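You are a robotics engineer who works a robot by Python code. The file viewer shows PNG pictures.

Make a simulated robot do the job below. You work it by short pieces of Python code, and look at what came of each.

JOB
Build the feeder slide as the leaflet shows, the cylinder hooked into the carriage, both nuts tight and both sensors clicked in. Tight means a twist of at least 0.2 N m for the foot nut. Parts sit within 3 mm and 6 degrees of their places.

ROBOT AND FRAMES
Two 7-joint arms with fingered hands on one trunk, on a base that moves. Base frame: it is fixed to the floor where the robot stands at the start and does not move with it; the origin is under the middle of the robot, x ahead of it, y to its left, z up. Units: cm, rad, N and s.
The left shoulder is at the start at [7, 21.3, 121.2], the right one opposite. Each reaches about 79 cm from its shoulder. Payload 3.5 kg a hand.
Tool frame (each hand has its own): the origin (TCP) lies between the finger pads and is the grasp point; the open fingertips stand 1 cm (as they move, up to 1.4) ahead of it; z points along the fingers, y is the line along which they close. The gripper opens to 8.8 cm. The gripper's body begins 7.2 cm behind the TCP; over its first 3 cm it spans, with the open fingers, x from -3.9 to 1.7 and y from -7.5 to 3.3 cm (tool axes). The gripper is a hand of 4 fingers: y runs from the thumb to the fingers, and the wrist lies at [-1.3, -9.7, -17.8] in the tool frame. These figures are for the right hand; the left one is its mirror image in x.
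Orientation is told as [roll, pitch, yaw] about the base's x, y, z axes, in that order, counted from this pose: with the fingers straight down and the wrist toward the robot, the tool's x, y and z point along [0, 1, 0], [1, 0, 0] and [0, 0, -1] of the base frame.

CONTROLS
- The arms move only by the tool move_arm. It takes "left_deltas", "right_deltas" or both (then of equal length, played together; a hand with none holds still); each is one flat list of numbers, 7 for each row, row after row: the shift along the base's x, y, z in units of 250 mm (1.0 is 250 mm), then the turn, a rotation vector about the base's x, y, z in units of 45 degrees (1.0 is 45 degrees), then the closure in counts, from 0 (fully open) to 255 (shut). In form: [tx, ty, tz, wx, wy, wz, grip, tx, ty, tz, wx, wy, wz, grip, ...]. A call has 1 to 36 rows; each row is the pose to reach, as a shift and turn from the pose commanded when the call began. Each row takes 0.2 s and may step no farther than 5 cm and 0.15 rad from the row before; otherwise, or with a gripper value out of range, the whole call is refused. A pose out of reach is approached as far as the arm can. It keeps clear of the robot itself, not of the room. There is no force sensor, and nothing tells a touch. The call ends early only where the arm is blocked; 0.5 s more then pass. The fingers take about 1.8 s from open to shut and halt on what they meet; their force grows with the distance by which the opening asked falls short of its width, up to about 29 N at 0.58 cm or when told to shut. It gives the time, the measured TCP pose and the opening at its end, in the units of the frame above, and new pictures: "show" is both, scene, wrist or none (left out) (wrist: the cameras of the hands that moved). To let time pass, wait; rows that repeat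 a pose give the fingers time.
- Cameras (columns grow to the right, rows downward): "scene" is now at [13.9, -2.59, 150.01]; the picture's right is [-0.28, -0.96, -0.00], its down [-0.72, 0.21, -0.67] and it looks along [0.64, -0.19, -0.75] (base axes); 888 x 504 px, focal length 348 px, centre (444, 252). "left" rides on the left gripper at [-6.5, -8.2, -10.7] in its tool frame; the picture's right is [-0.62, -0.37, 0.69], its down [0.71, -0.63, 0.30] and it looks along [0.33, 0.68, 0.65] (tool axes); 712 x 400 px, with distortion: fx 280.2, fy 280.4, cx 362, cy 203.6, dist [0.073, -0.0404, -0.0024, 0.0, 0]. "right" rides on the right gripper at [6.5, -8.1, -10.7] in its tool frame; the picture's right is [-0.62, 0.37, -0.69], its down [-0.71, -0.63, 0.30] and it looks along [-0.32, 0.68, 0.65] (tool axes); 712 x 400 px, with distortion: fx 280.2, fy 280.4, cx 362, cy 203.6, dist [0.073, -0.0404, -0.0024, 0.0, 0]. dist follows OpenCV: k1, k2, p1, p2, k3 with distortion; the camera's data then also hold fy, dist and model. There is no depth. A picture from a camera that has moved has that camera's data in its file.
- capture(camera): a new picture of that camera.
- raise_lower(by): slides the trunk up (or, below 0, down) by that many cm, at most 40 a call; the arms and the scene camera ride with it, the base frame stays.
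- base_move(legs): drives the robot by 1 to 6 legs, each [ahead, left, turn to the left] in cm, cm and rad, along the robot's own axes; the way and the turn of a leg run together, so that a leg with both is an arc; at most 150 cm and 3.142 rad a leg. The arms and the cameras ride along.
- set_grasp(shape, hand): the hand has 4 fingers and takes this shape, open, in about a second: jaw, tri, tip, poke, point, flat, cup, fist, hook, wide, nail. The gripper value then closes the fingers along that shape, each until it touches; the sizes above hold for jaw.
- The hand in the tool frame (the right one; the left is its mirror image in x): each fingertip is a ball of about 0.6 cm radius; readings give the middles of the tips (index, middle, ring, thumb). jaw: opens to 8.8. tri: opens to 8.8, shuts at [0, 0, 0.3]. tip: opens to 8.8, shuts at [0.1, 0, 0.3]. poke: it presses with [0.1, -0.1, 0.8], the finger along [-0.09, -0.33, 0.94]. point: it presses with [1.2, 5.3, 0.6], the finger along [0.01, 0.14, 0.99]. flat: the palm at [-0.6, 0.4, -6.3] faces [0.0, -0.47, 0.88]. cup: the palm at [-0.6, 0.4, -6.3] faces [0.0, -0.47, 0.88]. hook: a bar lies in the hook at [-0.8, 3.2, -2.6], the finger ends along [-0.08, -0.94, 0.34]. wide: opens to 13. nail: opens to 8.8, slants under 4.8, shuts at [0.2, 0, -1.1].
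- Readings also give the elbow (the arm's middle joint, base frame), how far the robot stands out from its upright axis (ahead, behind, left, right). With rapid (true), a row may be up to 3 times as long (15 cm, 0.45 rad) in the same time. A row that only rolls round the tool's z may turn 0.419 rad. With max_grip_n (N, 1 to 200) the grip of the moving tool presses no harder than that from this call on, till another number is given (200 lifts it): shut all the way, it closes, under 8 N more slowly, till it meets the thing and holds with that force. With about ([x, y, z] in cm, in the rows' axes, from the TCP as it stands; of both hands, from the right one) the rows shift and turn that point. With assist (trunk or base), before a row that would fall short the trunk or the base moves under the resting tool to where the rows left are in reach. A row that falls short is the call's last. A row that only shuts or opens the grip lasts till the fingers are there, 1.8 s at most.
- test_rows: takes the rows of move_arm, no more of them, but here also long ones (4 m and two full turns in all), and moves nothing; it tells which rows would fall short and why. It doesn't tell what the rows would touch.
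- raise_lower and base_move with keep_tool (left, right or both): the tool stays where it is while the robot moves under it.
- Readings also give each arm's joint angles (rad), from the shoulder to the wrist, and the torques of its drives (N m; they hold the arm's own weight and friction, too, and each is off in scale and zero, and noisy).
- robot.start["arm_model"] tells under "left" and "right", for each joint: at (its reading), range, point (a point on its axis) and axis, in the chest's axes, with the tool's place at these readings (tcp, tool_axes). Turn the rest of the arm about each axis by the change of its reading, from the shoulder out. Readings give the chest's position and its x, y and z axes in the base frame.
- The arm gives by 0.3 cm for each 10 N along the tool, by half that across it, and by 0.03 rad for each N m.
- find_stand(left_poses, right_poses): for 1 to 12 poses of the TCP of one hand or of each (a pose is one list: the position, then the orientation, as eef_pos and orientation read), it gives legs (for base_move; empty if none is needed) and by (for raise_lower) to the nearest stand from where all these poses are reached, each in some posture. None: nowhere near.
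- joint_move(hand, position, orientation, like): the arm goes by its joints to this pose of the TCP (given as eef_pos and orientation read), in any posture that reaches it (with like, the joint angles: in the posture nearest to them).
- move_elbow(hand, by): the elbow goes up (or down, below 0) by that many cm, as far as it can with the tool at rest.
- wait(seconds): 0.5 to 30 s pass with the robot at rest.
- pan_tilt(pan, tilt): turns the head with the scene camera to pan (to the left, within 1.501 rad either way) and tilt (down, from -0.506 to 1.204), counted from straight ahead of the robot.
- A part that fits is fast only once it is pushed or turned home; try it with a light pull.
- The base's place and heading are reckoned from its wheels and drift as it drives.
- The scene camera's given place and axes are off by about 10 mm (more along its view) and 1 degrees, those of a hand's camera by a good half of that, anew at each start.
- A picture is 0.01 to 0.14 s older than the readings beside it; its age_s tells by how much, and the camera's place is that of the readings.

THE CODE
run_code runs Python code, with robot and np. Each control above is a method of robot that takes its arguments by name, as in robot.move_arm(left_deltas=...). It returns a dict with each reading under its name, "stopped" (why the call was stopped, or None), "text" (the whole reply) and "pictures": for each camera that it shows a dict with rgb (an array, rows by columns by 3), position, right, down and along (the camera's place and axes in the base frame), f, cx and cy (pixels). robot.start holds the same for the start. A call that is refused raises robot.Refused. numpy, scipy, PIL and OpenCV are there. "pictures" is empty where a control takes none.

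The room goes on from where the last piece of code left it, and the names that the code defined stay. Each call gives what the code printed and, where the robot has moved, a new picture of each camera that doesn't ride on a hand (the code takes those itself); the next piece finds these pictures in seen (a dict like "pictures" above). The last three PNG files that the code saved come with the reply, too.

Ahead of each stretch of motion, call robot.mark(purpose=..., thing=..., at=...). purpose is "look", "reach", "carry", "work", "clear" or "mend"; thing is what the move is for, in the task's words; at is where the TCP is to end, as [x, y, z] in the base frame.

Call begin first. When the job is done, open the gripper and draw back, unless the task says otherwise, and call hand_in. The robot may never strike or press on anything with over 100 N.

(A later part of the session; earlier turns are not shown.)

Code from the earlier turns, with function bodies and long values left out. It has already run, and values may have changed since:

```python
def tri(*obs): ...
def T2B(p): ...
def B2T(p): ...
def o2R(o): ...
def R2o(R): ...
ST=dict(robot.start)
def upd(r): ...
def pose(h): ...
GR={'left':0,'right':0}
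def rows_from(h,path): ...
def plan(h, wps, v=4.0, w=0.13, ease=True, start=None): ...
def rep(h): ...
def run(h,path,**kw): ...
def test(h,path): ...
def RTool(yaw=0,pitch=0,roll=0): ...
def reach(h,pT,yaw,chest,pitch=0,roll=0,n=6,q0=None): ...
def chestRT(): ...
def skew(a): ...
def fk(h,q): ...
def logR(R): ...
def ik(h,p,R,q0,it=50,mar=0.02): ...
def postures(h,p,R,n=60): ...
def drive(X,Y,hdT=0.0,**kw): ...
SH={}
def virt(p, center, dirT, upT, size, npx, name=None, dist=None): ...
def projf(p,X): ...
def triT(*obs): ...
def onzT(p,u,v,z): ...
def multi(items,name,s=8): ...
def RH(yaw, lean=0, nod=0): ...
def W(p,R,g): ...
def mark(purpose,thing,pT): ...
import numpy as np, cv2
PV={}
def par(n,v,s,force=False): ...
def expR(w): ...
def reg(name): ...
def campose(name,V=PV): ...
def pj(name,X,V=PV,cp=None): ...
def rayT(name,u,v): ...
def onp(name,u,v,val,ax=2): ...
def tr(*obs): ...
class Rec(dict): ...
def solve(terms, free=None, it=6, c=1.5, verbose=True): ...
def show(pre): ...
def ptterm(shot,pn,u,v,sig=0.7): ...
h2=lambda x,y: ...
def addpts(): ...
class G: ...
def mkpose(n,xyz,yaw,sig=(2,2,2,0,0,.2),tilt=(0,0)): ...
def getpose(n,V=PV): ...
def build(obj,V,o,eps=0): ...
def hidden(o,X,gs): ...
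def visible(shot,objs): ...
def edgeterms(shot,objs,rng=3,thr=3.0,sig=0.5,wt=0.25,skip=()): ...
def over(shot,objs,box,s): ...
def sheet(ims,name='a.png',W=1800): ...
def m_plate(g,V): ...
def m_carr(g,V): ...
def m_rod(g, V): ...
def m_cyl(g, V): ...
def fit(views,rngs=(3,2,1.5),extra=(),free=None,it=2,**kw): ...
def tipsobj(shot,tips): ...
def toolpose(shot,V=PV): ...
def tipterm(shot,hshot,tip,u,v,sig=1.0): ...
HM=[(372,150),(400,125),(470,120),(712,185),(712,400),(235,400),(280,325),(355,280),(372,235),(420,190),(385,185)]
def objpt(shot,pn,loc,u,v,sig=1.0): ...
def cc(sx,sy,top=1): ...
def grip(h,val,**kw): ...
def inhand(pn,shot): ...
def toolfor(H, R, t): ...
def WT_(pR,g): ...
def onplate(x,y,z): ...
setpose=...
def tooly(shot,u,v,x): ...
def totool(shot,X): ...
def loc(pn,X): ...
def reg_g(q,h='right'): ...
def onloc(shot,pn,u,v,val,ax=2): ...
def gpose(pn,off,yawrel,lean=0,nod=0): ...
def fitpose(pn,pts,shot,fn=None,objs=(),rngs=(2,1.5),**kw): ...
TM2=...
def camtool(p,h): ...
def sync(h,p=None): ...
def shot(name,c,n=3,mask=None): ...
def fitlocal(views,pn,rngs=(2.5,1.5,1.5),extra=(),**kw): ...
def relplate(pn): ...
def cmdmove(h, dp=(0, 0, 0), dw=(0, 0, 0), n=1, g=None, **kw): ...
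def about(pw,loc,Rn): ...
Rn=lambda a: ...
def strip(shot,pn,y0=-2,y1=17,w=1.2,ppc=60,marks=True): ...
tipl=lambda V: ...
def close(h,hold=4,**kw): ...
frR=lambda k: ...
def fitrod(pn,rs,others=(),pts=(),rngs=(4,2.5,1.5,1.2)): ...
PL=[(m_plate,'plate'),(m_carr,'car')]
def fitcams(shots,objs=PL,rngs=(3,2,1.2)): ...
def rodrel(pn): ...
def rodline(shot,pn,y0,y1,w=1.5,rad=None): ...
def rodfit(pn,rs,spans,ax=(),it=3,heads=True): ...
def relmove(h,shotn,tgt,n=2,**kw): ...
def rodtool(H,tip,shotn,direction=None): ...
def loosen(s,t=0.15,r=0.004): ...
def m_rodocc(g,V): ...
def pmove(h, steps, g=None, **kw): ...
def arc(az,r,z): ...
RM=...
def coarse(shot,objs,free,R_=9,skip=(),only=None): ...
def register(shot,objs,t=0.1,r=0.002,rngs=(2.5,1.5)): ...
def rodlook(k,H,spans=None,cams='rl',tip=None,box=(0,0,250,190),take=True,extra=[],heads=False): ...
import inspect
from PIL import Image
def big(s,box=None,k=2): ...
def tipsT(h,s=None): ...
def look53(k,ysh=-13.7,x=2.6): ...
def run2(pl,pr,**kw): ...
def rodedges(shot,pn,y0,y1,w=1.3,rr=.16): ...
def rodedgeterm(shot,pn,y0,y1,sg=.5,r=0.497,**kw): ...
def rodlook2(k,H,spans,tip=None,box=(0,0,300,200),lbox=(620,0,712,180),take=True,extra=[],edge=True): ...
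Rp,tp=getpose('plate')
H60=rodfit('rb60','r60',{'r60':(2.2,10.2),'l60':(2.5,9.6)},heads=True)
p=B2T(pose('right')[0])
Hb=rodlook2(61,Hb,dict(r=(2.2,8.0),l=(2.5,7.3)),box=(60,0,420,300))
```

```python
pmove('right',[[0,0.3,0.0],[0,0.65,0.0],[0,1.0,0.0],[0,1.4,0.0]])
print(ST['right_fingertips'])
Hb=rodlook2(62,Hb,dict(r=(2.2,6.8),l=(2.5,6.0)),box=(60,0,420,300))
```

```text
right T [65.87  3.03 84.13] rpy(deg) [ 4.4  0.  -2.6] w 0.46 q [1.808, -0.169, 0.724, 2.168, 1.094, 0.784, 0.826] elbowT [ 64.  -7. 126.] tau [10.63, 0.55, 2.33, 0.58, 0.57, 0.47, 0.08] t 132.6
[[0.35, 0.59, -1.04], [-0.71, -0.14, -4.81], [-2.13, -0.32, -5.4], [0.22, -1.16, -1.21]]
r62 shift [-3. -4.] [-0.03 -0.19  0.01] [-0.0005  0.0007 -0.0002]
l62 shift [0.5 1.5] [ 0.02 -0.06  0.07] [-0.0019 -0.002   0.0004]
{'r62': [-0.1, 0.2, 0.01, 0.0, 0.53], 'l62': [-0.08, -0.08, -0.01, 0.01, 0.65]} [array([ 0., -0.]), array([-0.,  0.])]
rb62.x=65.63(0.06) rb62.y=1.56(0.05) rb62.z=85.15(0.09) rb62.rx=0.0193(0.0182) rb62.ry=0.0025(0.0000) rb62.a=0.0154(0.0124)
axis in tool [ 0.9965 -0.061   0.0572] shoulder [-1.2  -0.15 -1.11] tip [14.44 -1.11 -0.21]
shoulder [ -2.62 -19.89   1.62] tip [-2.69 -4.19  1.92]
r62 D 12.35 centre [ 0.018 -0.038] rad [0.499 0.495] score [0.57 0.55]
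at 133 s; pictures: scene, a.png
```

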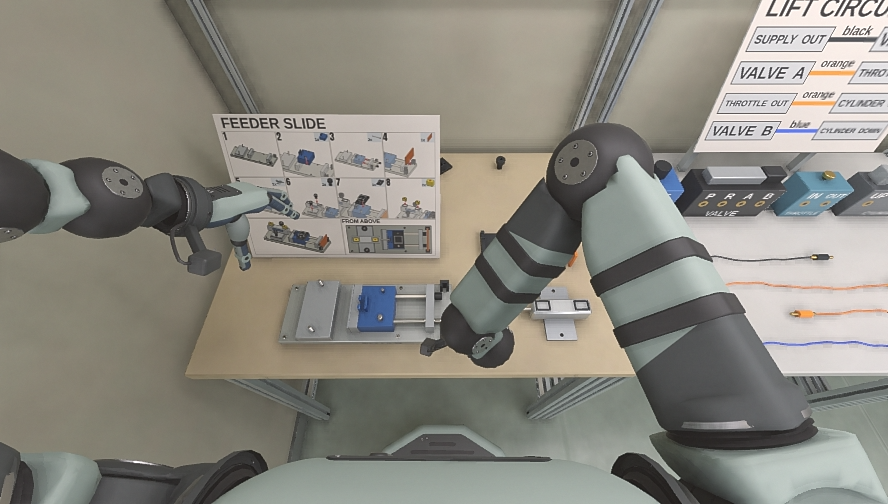

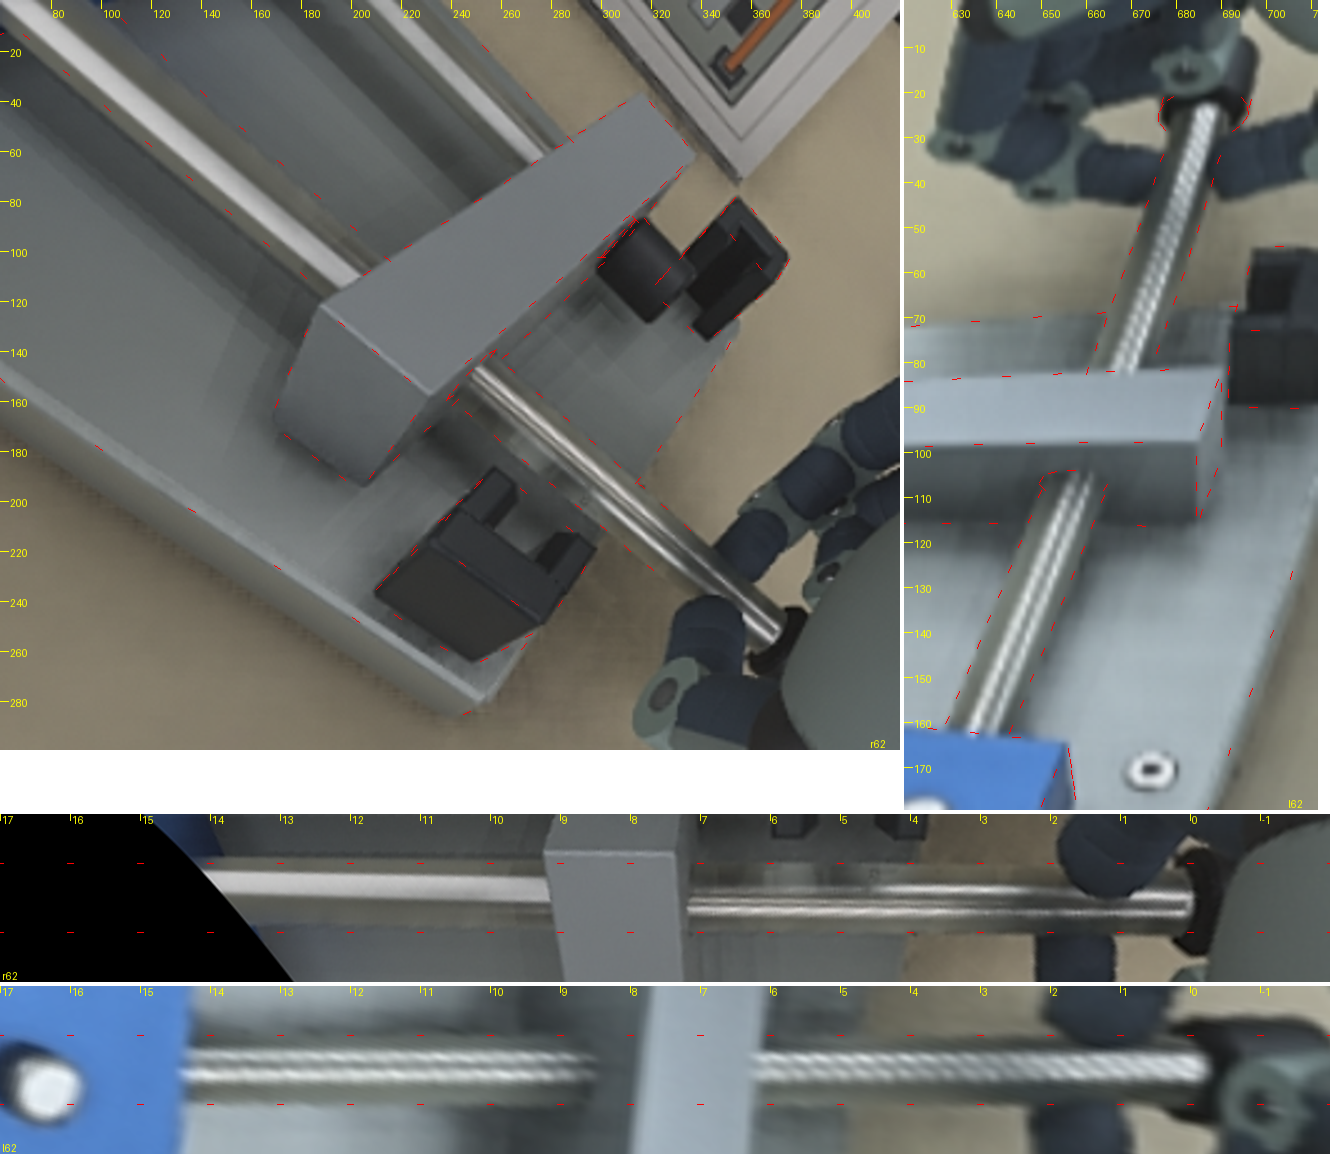

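```python
pmove('right',[[0,0.4,0.0],[0,1.0,0.0],[0,1.3,0.0]])
p=B2T(pose('right')[0]); mark('reach',"second rod's head",p+[-3.5,-3.7,0.4])
pmove('right',[[0,0,0,185],[0,-1.0,0.1,160],[-0.3,-2.4,0.25,135],[-1.2,-3.5,0.35,110],[-2.6,-3.7,0.4,100],[-3.5,-3.7,0.4,100]])
shot('r63','right',mask=RM); register('r63',PL+[(m_rodocc,'ra54'),(m_rodocc,'rb62')])
tp_=[loc('plate',t) for t in tipsT('right','r63')]; print(tp_)
big('r63',k=2.4).save('a.png')
```

```text
right T [65.8   4.2  84.22] rpy(deg) [ 4.4  0.1 -2.7] w 0.46 q [1.806, -0.204, 0.749, 2.14, 1.114, 0.752, 0.843] elbowT [ 64.  -6. 125.] tau [11.21, 0.61, 2.45, 0.42, 0.59, 0.48, 0.07] t 133.5
right T [62.43  0.5  84.66] rpy(deg) [ 4.4  0.  -2.6] w 5.39 q [1.794, -0.236, 0.691, 2.323, 1.257, 0.853, 1.115] elbowT [ 63.  -6. 125.] tau [9.75, 0.38, 1.91, 1.8, 0.66, 0.25, 0.1] t 136.1
r63 shift [-2.   0.5] [ 0.08 -0.03 -0.  ] [-0.0001 -0.0002 -0.0005]
[array([ -2.45, -21.2 ,   1.92]), array([ -6.14, -21.94,   4.95]), array([ -6.52, -23.38,   5.67]), array([ -9.11, -20.8 ,   1.91])]
at 136 s; pictures: scene, a.png
```

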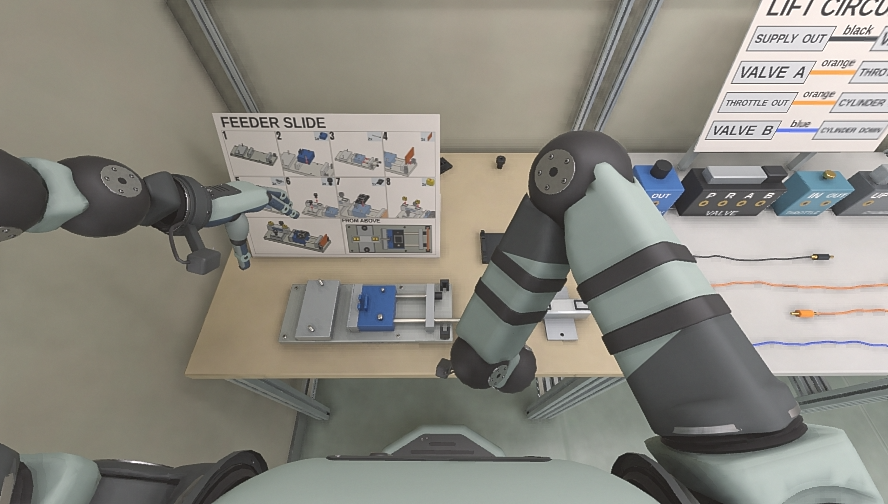

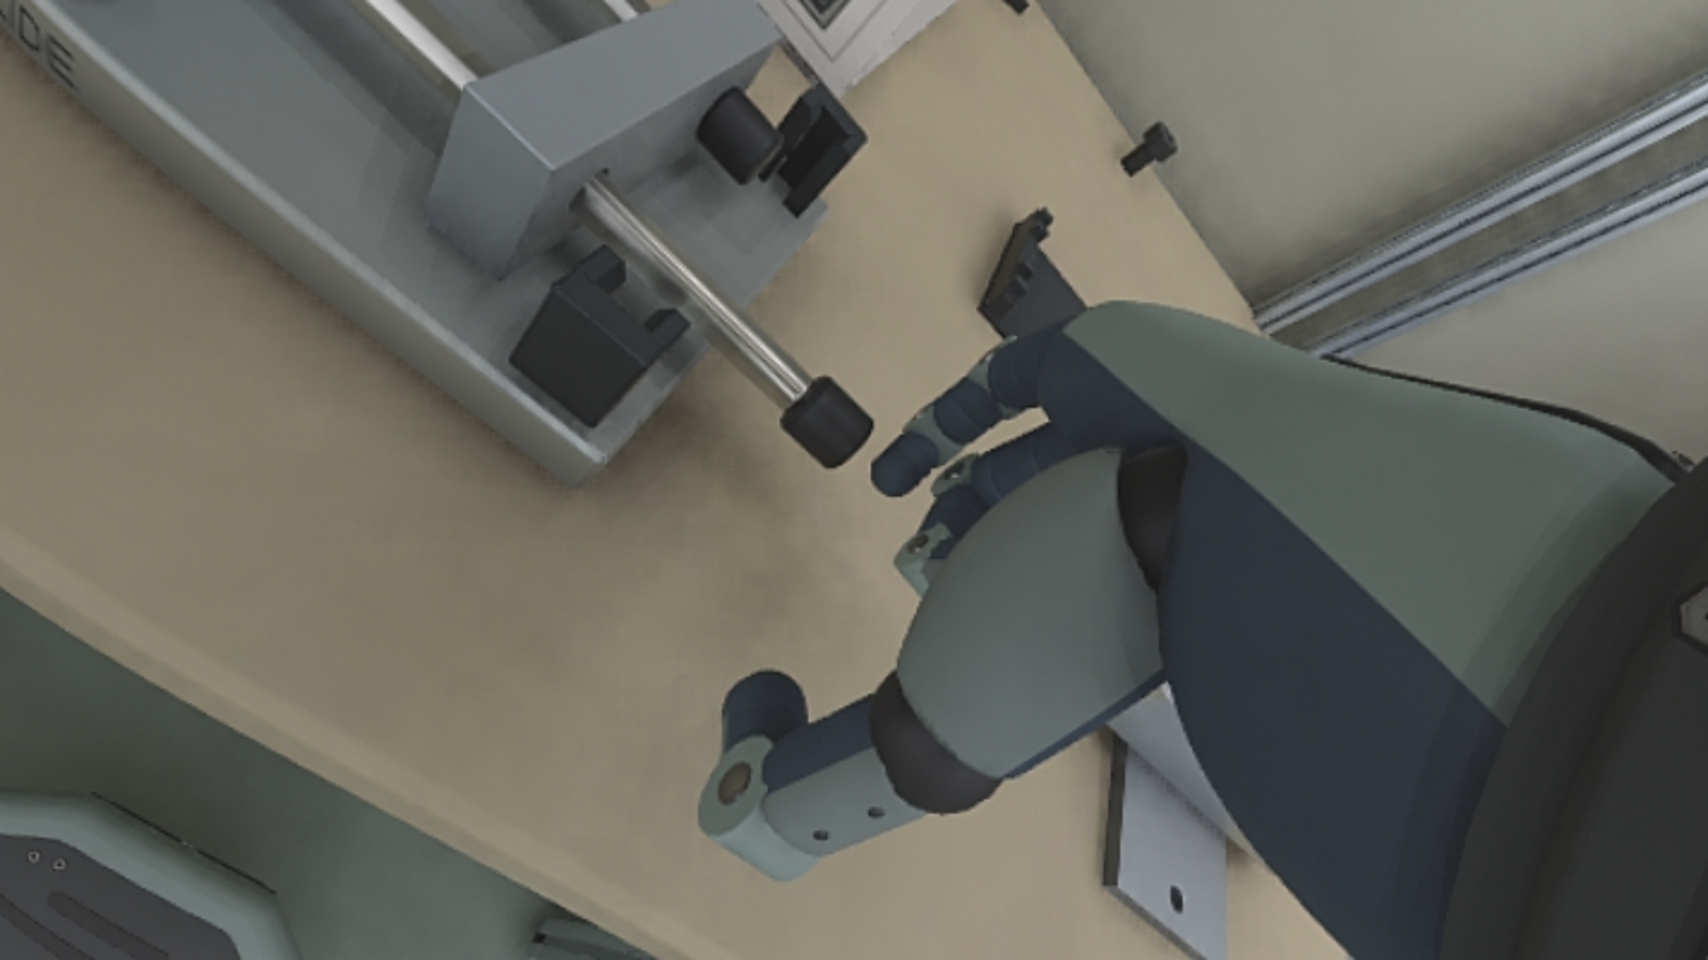

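```python
p=B2T(pose('right')[0]); mark('work','second rod home',p+[-0.2,6.55,-0.2])
pmove('right',[[-0.2,0.5,-0.2],[-0.22,1.3,-0.2],[-0.22,2.3,-0.2],[-0.22,3.3,-0.2],[-0.22,4.3,-0.2],[-0.22,5.0,-0.2],[-0.22,5.5,-0.2],[-0.22,5.85,-0.2]])
print(ST['right_fingertips'])
look53(64,ysh=-13.2,x=-2.6)
```

```text
right T [62.15  6.33 84.42] rpy(deg) [ 4.4  0.  -2.7] w 5.38 q [1.785, -0.37, 0.803, 2.187, 1.292, 0.702, 1.122] elbowT [ 62.  -2. 125.] tau [9.93, 0.86, 2.51, 0.87, 0.64, 0.42, 0.03] t 138.0
[[-0.01, 3.31, -0.8], [-0.72, -0.34, -3.89], [-2.12, -0.63, -4.72], [0.01, -3.36, -0.79]]
r64 shift [ 1.  -4.5] [-0.13 -0.1  -0.09] [-0.0005 -0.     -0.0007]
[array([ -2.89, -15.44,   1.59]), array([ -6.58, -16.17,   4.62]), array([ -6.96, -17.61,   5.34]), array([ -9.54, -15.03,   1.59])]
at 138 s; pictures: scene, a.png
```

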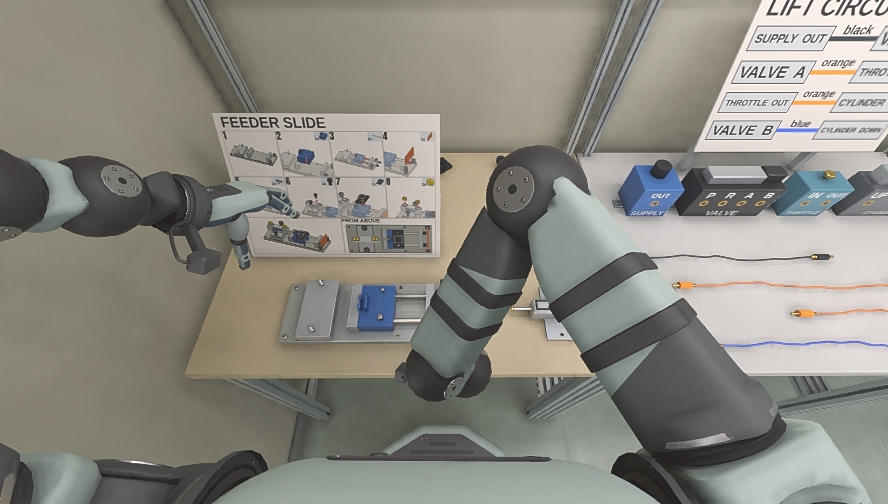

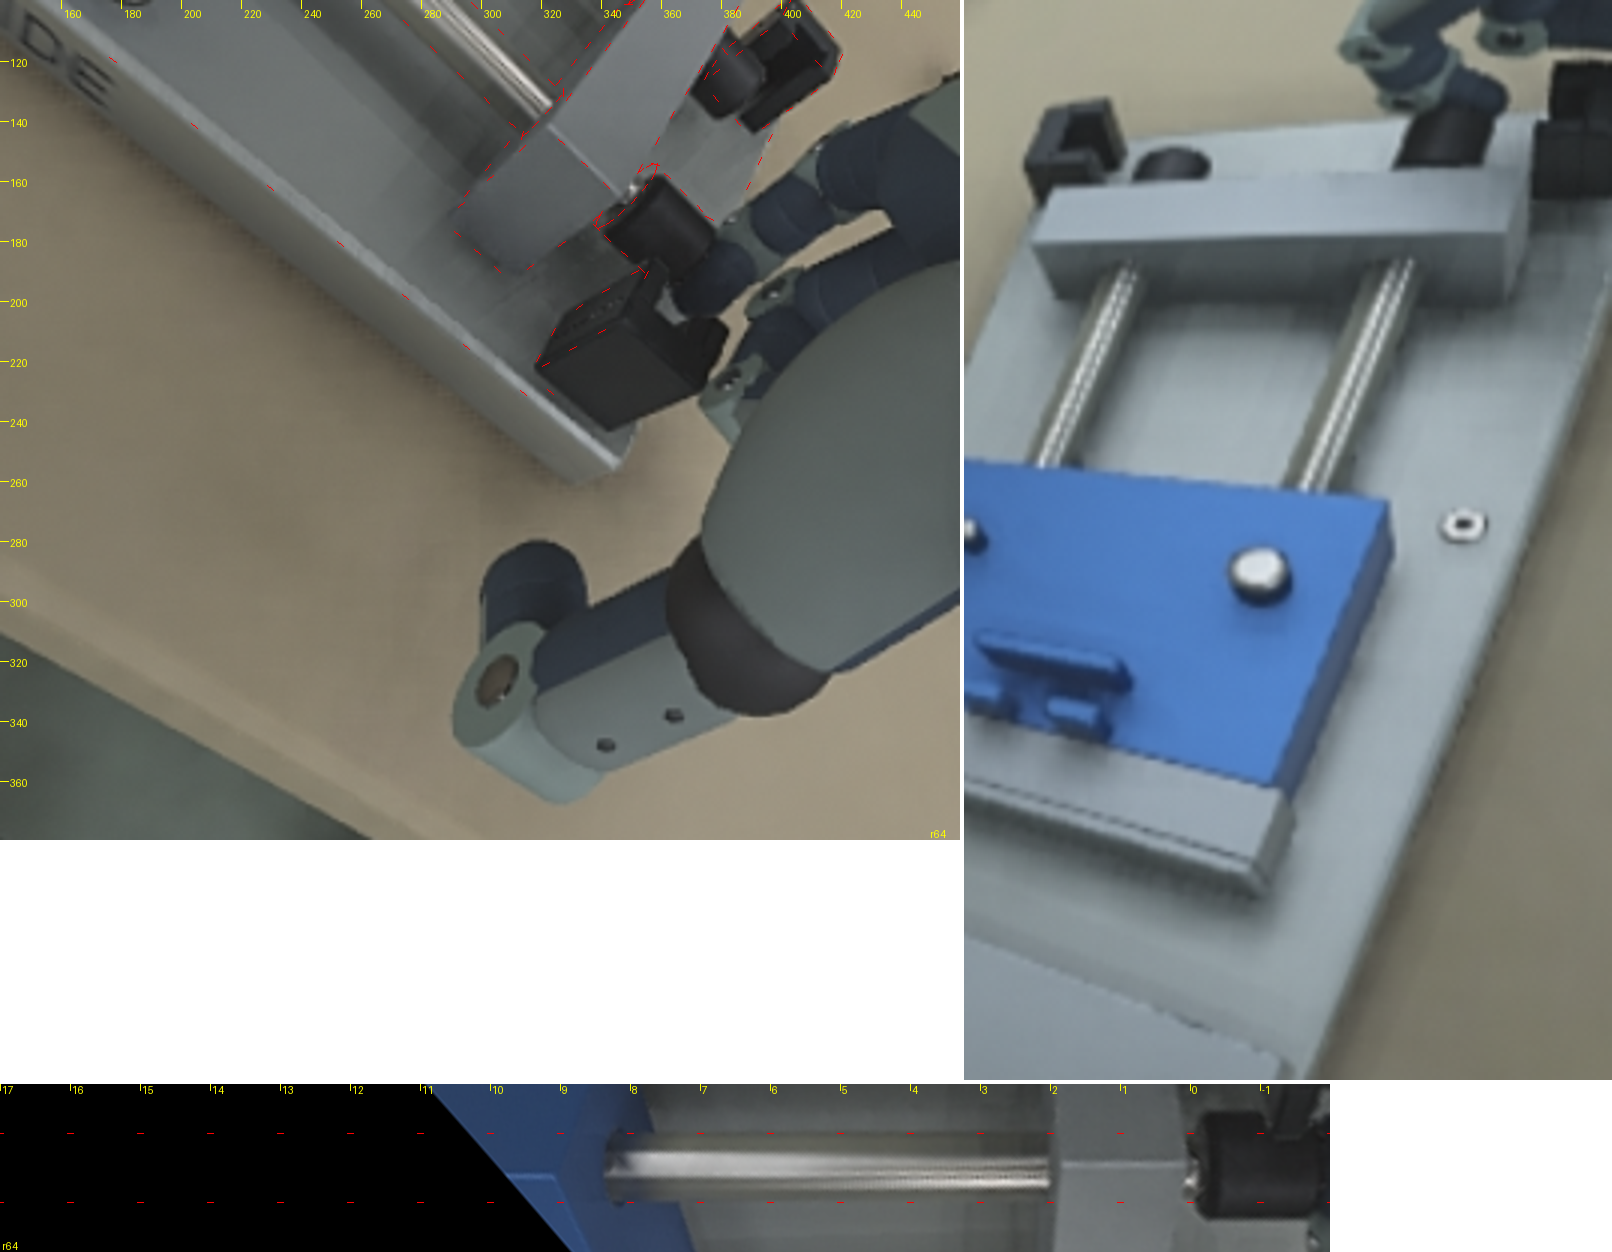

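```python
pmove('right',[[0.1,0.4,0.05],[0.15,0.8,0.08]])
print(ST['right_fingertips'])
look53(65,ysh=-12.8,x=-2.6)
```

```text
right T [62.2   6.91 84.5 ] rpy(deg) [ 4.3  0.1 -2.9] w 5.39 q [1.77, -0.368, 0.824, 2.157, 1.306, 0.689, 1.101] elbowT [ 62.  -1. 125.] tau [10.04, 0.11, 3.16, 0.65, 0.38, 0.88, 0.07] t 138.8
[[-0.16, 3.26, -0.73], [-0.72, -0.34, -3.89], [-2.12, -0.63, -4.72], [0.01, -3.36, -0.79]]
r65 shift [2. 0.] [-0.03  0.06 -0.03] [-0.001   0.0011  0.0003]
[array([ -2.78, -14.85,   1.64]), array([ -6.42, -15.42,   4.76]), array([ -6.79, -16.86,   5.49]), array([ -9.38, -14.28,   1.73])]
at 139 s; pictures: scene, a.png
```

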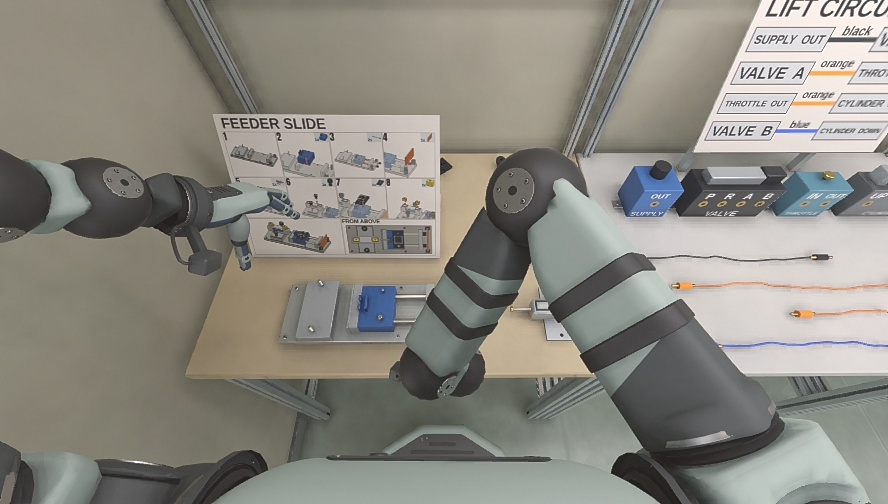

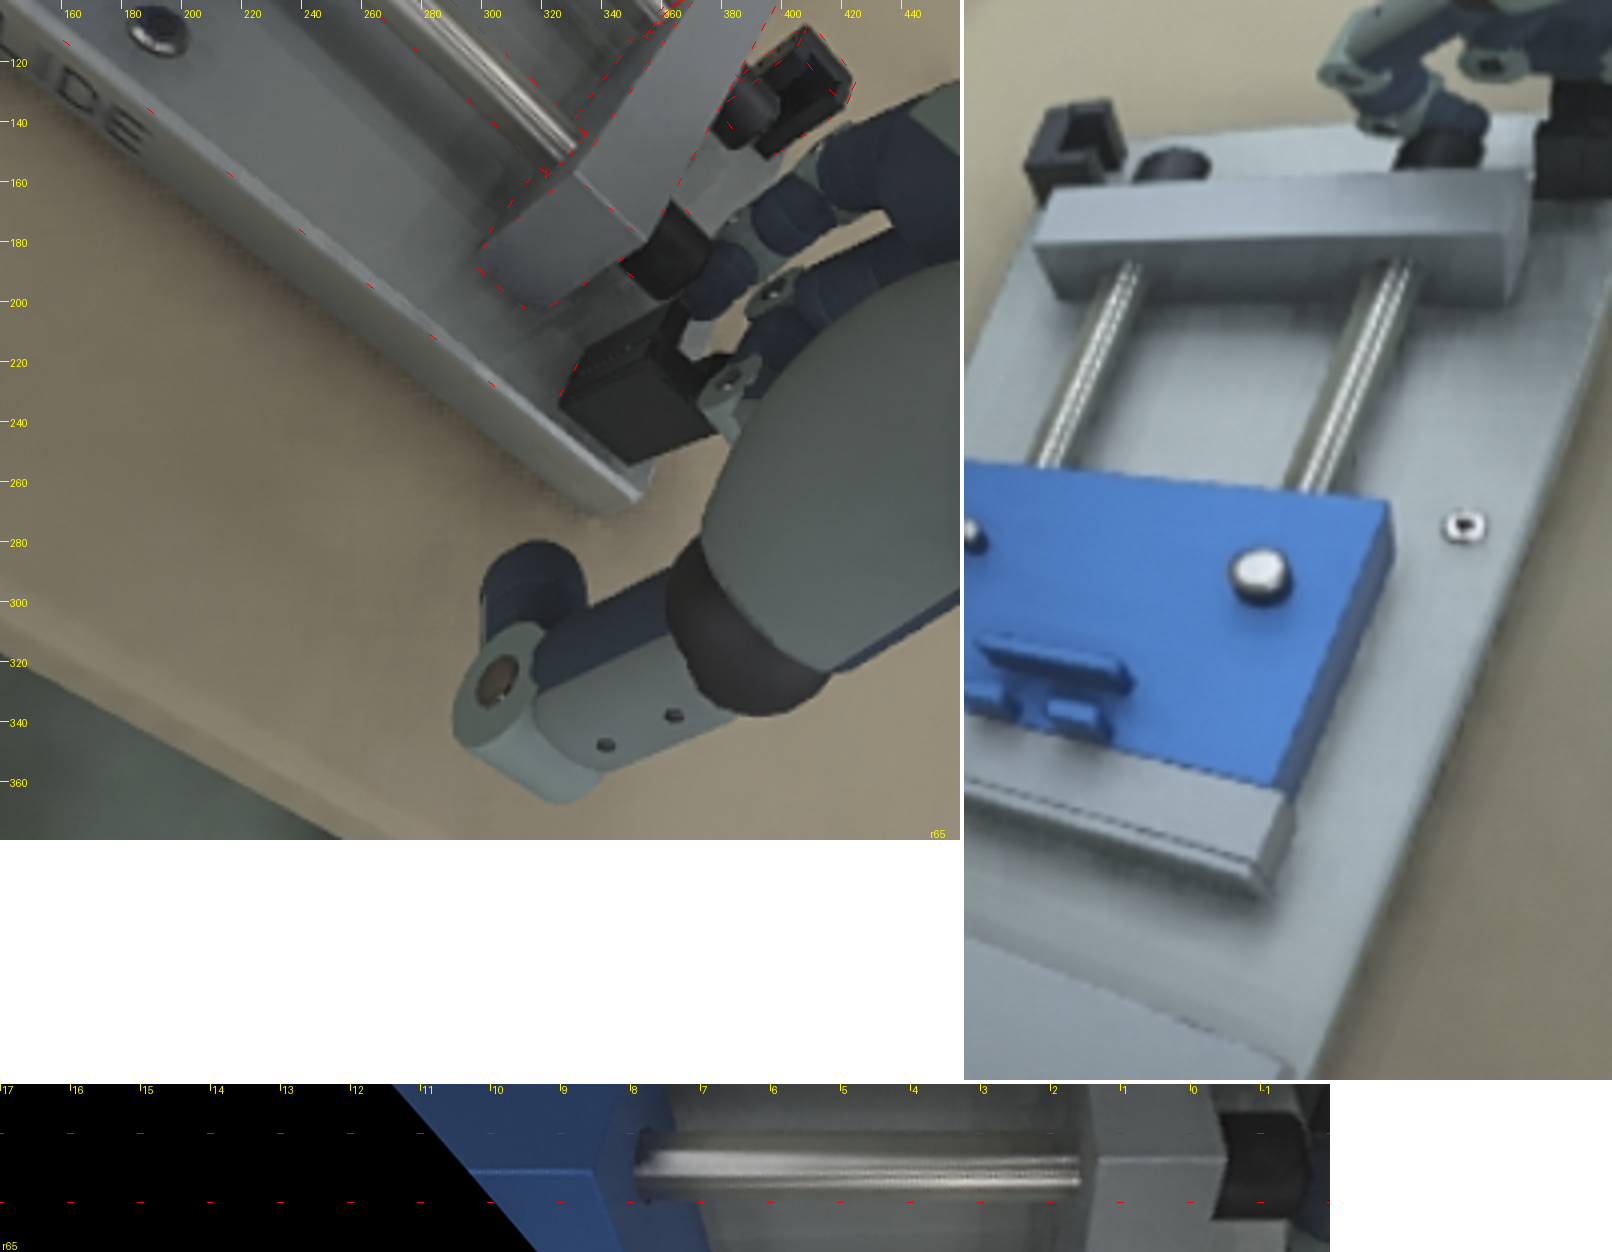

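```python
print([k for k in SH])
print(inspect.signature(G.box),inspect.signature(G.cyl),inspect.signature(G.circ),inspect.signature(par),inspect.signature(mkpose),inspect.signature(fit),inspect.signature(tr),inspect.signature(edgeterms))
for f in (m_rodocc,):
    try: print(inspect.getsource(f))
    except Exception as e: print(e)
sheet([over('s55',[],(545,205,595,280),10),over('r55',[],(380,320,520,400),6),over('r51',[],(440,270,540,390),6),big('l55',(320,30,400,130),7),big('l55',(400,230,470,290),8),big('l55',(400,80,520,240),4)])
```

```text
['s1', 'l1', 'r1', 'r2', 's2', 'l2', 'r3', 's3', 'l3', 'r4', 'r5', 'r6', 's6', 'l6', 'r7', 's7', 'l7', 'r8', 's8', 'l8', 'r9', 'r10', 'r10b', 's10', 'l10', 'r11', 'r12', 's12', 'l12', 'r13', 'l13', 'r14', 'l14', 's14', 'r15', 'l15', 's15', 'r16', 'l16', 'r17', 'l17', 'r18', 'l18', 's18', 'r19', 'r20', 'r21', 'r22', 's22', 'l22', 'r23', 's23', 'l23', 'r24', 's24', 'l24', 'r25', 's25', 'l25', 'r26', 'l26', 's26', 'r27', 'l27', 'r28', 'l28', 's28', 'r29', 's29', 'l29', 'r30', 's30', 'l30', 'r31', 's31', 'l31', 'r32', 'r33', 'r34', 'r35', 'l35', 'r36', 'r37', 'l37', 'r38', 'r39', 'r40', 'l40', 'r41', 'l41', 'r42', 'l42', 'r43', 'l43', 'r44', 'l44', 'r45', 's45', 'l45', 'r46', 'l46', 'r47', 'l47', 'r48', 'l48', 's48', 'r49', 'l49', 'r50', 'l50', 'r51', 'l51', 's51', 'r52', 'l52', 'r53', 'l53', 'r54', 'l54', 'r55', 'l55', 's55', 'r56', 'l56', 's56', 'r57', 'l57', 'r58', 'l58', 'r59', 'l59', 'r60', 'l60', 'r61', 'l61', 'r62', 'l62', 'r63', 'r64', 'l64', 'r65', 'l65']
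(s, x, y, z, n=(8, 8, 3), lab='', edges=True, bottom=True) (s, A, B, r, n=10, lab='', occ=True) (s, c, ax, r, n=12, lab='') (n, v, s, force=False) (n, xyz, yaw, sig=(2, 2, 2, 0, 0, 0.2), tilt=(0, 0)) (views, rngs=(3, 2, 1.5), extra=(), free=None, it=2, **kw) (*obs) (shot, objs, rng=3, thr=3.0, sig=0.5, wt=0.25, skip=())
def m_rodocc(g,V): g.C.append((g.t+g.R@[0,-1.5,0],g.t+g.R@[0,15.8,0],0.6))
at 139 s; pictures: none, as the robot has not moved
```

```python
import os; print(os.path.getmtime('a.png'), Image.open('a.png').size)
sheet([over('s55',[],(545,205,595,280),8),over('r55',[],(380,320,520,400),5),over('r51',[],(440,270,540,390),5),big('l55',(320,30,400,130),6),big('l55',(400,230,470,290),8),big('l55',(400,80,520,240),4)]);print(Image.open('a.png').size)
```

```text
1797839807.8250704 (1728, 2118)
(1608, 1244)
at 139 s; pictures: a.png
```

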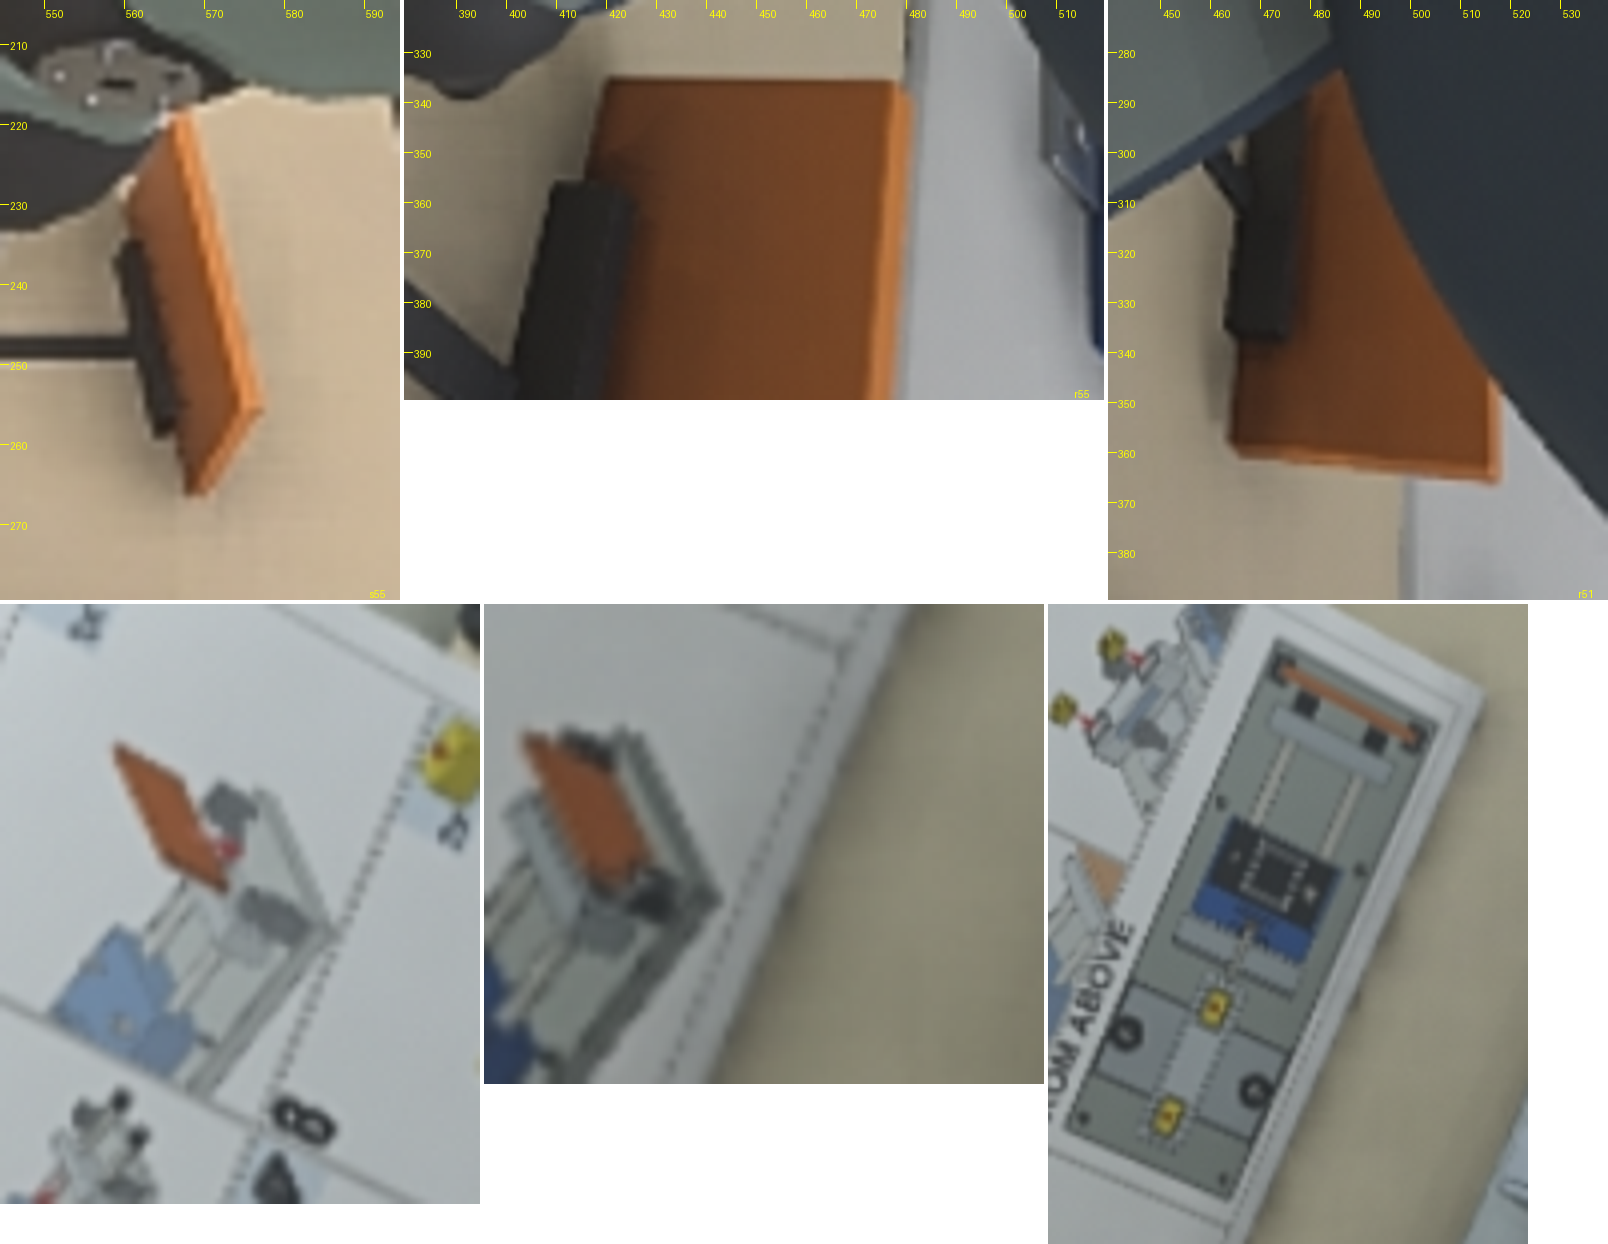

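```python
par('O.L',5.,.5); par('O.T',.25,.1); par('O.H',5.,.7)
def m_or(g,V): g.box((-V['O.L'],V['O.L']),(-V['O.T'],V['O.T']),(0,V['O.H']),n=(14,2,8),lab='or')
mkpose('or0',[84.2,-21,82.3],0.,(1,1,.4,.05,.01,.05))
def cpt(s,pn,sx,sy,sz,u,v,sg=1.):
    def f(V):
        R,t=getpose(pn,V); return (pj(s,(t+R@np.array([sx*V['O.L'],sy*V['O.T'],sz*V['O.H']]))[None],V)[0]-[u,v])/sg
    f.tag=(s,'pt'); return f
X=[cpt('s55','or0',-1,1,1,574.5,255.7),cpt('s55','or0',-1,-1,1,577.3,255.7),cpt('s55','or0',-1,1,0,567.5,266.3),cpt('r55','or0',1,1,0,420.3,335),cpt('r55','or0',1,1,1,477.5,335.5),cpt('r55','or0',1,-1,1,481,339),cpt('r51','or0',-1,1,0,463.7,359),cpt('r51','or0',-1,1,1,515.5,363),cpt('r51','or0',-1,-1,1,517.8,366)]
solve(X,free=lambda k:k.startswith(('or0.','O.')),c=50); show('or0.'); show('O.'); print([f(PV).round(1) for f in X])
R,t=getpose('or0'); ims=[]
for s in SH:
    if s[0]=='r' and SH[s]['stand']==0:
        uv=pj(s,np.array([t+[a,0,b] for a in (-5,5) for b in (0,5)])); o=campose(s)[0]
        if ((uv[:,0]>0)&(uv[:,0]<712)&(uv[:,1]>0)&(uv[:,1]<400)).sum()>=3: print(s,o.round(0),uv.round(0).tolist())
```

```text
n 18 median|r| 0.27 rms 0.33
or0.x=84.51(0.08) or0.y=-21.11(0.16) or0.z=82.12(0.12) or0.rx=-0.0085(0.0249) or0.ry=-0.0001(0.0089) or0.a=-0.0042(0.0172)
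O.L=5.02(0.06) O.T=0.24(0.04) O.H=4.70(0.10)
[array([ 0. , -0.2]), array([-0.5, -0.2]), array([0.4, 0.3]), array([0.3, 0.1]), array([-0.2, -0.3]), array([-0.2,  0.2]), array([-0.2, -0.8]), array([0.4, 0.4]), array([0.1, 0.4])]
r1 [ 58. -24. 124.] [[203.0, 180.0], [216.0, 166.0], [248.0, 145.0], [262.0, 131.0]]
r2 [ 70.  -9. 112.] [[274.0, 315.0], [300.0, 312.0], [318.0, 244.0], [343.0, 236.0]]
r6 [ 61.   3. 105.] [[518.0, 331.0], [562.0, 321.0], [517.0, 260.0], [552.0, 244.0]]
r18 [ 74. -11. 101.] [[355.0, 373.0], [403.0, 370.0], [397.0, 260.0], [436.0, 241.0]]
r23 [74. -3. 94.] [[458.0, 390.0], [544.0, 399.0], [465.0, 258.0], [526.0, 244.0]]
r24 [75. -2. 94.] [[461.0, 377.0], [544.0, 384.0], [462.0, 248.0], [522.0, 233.0]]
r25 [64.  4. 95.] [[507.0, 269.0], [566.0, 257.0], [499.0, 194.0], [546.0, 175.0]]
r26 [64.  3. 95.] [[529.0, 258.0], [590.0, 240.0], [516.0, 181.0], [563.0, 157.0]]
r27 [64.  4. 95.] [[539.0, 263.0], [601.0, 246.0], [525.0, 185.0], [573.0, 161.0]]
r28 [64.  5. 95.] [[549.0, 267.0], [611.0, 251.0], [532.0, 190.0], [580.0, 167.0]]
r29 [75. -3. 96.] [[487.0, 370.0], [568.0, 371.0], [480.0, 240.0], [537.0, 218.0]]
r30 [69.  1. 94.] [[487.0, 289.0], [552.0, 279.0], [479.0, 199.0], [529.0, 179.0]]
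r31 [70.  3. 94.] [[477.0, 241.0], [536.0, 224.0], [459.0, 155.0], [506.0, 129.0]]
r32 [70.  2. 94.] [[473.0, 230.0], [532.0, 210.0], [455.0, 144.0], [501.0, 116.0]]
r33 [70.  2. 94.] [[472.0, 231.0], [531.0, 211.0], [455.0, 144.0], [501.0, 116.0]]
r34 [70.  2. 94.] [[472.0, 231.0], [531.0, 211.0], [455.0, 144.0], [501.0, 116.0]]
r35 [70.  2. 96.] [[457.0, 235.0], [511.0, 218.0], [443.0, 151.0], [486.0, 126.0]]
r36 [70.  2. 96.] [[458.0, 235.0], [511.0, 218.0], [443.0, 151.0], [486.0, 126.0]]
r37 [70.  2. 96.] [[458.0, 235.0], [511.0, 218.0], [443.0, 151.0], [486.0, 126.0]]
r38 [70.  3. 92.] [[479.0, 230.0], [543.0, 215.0], [465.0, 141.0], [517.0, 116.0]]
r39 [70.  3. 92.] [[476.0, 230.0], [539.0, 215.0], [463.0, 141.0], [514.0, 117.0]]
r40 [70.  3. 94.] [[458.0, 234.0], [516.0, 220.0], [448.0, 148.0], [496.0, 126.0]]
r41 [63.  4. 94.] [[477.0, 308.0], [534.0, 307.0], [482.0, 235.0], [527.0, 226.0]]
r42 [63.  5. 94.] [[476.0, 322.0], [533.0, 323.0], [482.0, 249.0], [528.0, 243.0]]
r43 [63.  5. 94.] [[475.0, 323.0], [531.0, 324.0], [482.0, 250.0], [527.0, 244.0]]
r44 [63.  5. 94.] [[476.0, 325.0], [533.0, 327.0], [483.0, 252.0], [528.0, 246.0]]
r45 [63.  5. 94.] [[476.0, 326.0], [533.0, 328.0], [482.0, 253.0], [528.0, 246.0]]
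r46 [63.  6. 94.] [[480.0, 331.0], [536.0, 333.0], [485.0, 257.0], [530.0, 251.0]]
r47 [63. 10. 94.] [[497.0, 353.0], [552.0, 358.0], [499.0, 278.0], [543.0, 275.0]]
r48 [63.  5. 94.] [[480.0, 326.0], [537.0, 328.0], [485.0, 252.0], [531.0, 246.0]]
r49 [63.  7. 94.] [[486.0, 338.0], [542.0, 341.0], [490.0, 263.0], [535.0, 259.0]]
r50 [63.  9. 94.] [[489.0, 344.0], [544.0, 347.0], [492.0, 270.0], [536.0, 266.0]]
r51 [66.  6. 96.] [[465.0, 360.0], [521.0, 365.0], [473.0, 278.0], [518.0, 274.0]]
r52 [66. 12. 94.] [[500.0, 393.0], [558.0, 402.0], [501.0, 306.0], [548.0, 306.0]]
r53 [66. 12. 94.] [[502.0, 397.0], [560.0, 406.0], [504.0, 310.0], [550.0, 310.0]]
r54 [66. 13. 94.] [[502.0, 397.0], [559.0, 406.0], [503.0, 311.0], [549.0, 311.0]]
r57 [58.  3. 95.] [[494.0, 266.0], [546.0, 256.0], [496.0, 205.0], [538.0, 191.0]]
r58 [58.  4. 96.] [[505.0, 265.0], [557.0, 254.0], [505.0, 204.0], [547.0, 189.0]]
r59 [58.  5. 96.] [[511.0, 272.0], [563.0, 262.0], [510.0, 210.0], [552.0, 195.0]]
r60 [58.  4. 95.] [[515.0, 265.0], [569.0, 254.0], [513.0, 203.0], [556.0, 188.0]]
r61 [58.  6. 95.] [[522.0, 278.0], [575.0, 270.0], [518.0, 215.0], [561.0, 202.0]]
r62 [58.  8. 95.] [[529.0, 286.0], [582.0, 278.0], [524.0, 222.0], [567.0, 209.0]]
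r63 [55.  5. 96.] [[512.0, 251.0], [560.0, 239.0], [510.0, 196.0], [550.0, 181.0]]
r64 [54. 11. 95.] [[539.0, 274.0], [588.0, 266.0], [533.0, 218.0], [573.0, 206.0]]
r65 [54. 12. 95.] [[541.0, 279.0], [589.0, 271.0], [535.0, 222.0], [574.0, 211.0]]
at 139 s; pictures: none, as the robot has not moved
```

```python
p,R=pose('right'); pT=B2T(p)
Rg=RH(89.8,0,0)
wps=[W(pT+[0,-1.2,0.8],R,100),W(pT+[1.5,-3.5,5.5],R,100),W([76,-12,93],RH(50,0,0),100),W([84.5,-21.1,90.5],Rg,100)]
pr=plan('right',wps,v=4.2,w=0.14); print(len(pr)); test('right',pr)
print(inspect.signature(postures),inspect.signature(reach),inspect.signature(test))
def tl(h,wps):
    return test(h,[W(*w) for w in wps])
tl('right',[(pT+[1.5,-3.5,5.5],R,100),([84.5,-21.1,90.5],Rg,100),([84.5,-21.1,85.7],Rg,100),([84.5,-21.1,90.5],Rg,100),([68.2,6.7,92],Rg,100),([68.2,6.7,87],Rg,100),([68.2,6.7,92],Rg,100),([68.4,-16.5,92],RH(179,0,0),100),([68.4,-16.5,85],RH(179,0,0),100),([68.4,-16.5,92],RH(179,0,0),100),([68.,8,95],RH(90,0,0),100),([68.,31,92],RH(0,0,0),100),([68.,31,88],RH(0,0,0),100)])
```

```text
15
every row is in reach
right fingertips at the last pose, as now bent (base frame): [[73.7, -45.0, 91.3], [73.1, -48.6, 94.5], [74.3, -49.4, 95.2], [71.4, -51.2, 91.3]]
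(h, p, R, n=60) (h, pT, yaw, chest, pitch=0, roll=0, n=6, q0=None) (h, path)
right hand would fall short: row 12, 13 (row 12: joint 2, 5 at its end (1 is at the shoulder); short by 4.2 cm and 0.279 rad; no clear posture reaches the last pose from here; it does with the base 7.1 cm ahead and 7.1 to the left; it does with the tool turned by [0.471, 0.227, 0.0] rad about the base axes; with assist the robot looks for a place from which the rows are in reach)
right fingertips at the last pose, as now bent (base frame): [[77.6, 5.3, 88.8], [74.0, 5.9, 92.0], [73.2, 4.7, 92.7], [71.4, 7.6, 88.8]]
at 139 s; pictures: scene
```

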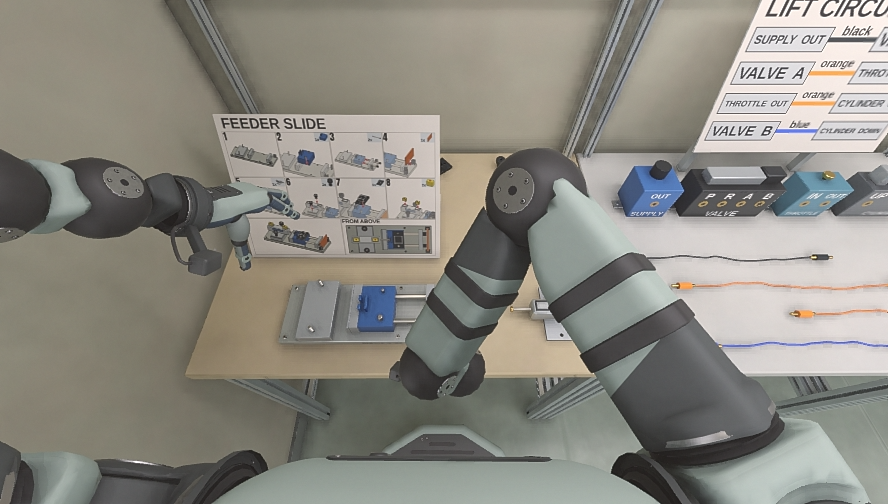

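```python
mark('reach','orange end plate',[84.5,-21.1,86.0])
run('right',pr,max_grip_n=12)
upd(robot.set_grasp(shape='jaw',hand='right')); GR['right']=0
shot('r66','right',mask=HM); shot('s66','scene',mask=SH['s25']['mask']); shot('l66','left',mask=SH['l25']['mask'])
sheet([over('r66',[(m_or,'or0')],(0,0,712,400),2.4)]); print(ST['right_fingertips'])
```

```text
right T [ 84.37 -20.94  90.52] rpy(deg) [ 0.4 -0.1 89.8] w 5.36 q [1.792, 0.597, 0.51, 1.025, 0.068, -1.052, -2.009] elbowT [ 60. -30. 124.] tau [15.9, -1.0, 2.62, -4.19, -0.37, -0.09, 0.05] t 143.0
Traceback (most recent call last):
  File "code114", line 5, in <module>
    sheet([over('r66',[(m_or,'or0')],(0,0,712,400),2.4)]); print(ST['right_fingertips'])
           ~~~~^^^^^^^^^^^^^^^^^^^^^^^^^^^^^^^^^^^^^^^^
cv2.error: OpenCV(4.12.0) /io/opencv/modules/imgproc/src/drawing.cpp:2426: error: (-215:Assertion failed) p.checkVector(2, CV_32S) > 0 in function 'fillPoly'
at 144 s; pictures: scene
```

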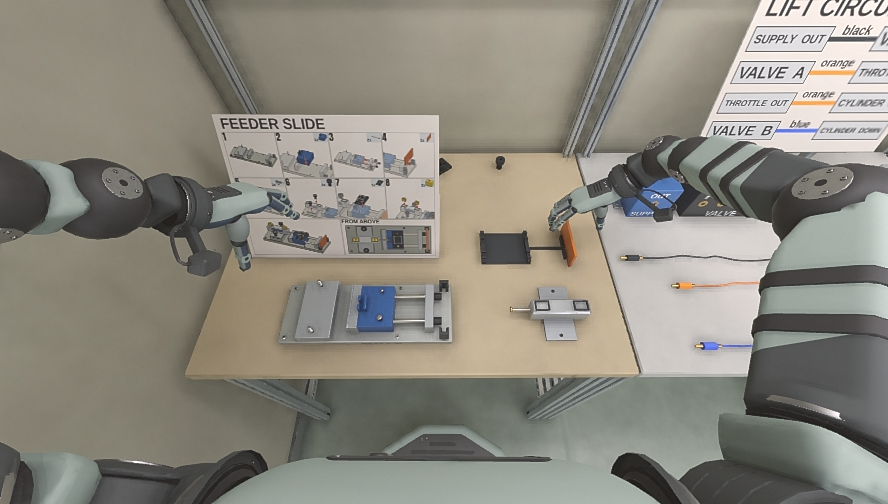

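```python
print(type(HM),np.shape(HM) if not isinstance(HM,dict) else HM.keys()); print(RM); print(TM2); print(SH['l25']['mask'],SH['s25']['mask'])
SH['r66'].pop('mask')
sheet([over('r66',[(m_or,'or0')],(0,0,712,400),2.4)]); print(ST['right_fingertips'])
```

```text
<class 'list'> (11, 2)
[[(308, 280), (325, 235), (345, 205), (385, 165), (445, 122), (712, 185), (712, 400), (590, 400), (480, 285), (415, 322), (390, 338), (355, 320), (310, 298)]]
[(352, 180), (362, 165), (385, 148), (445, 122), (470, 120), (712, 185), (712, 400), (590, 400), (485, 285), (400, 320), (380, 332), (335, 334), (295, 326), (279, 315), (282, 290), (315, 274), (345, 275), (360, 262), (380, 228), (405, 205), (385, 190), (372, 168)]
[[(660, 0), (712, 0), (712, 20), (660, 20)], [(420, 0), (440, 40), (470, 62), (440, 62), (420, 30)], [(430, 340), (448, 360), (448, 400), (400, 400)]] [[(444, 300), (476, 298), (476, 270), (620, 90), (888, 0), (888, 504), (600, 504), (480, 330), (444, 320)]]
[[0.45, 4.84, 0.27], [-0.92, 4.67, 0.34], [-2.33, 4.32, 0.22], [0.16, -4.86, 0.19]]
at 144 s; pictures: a.png
```

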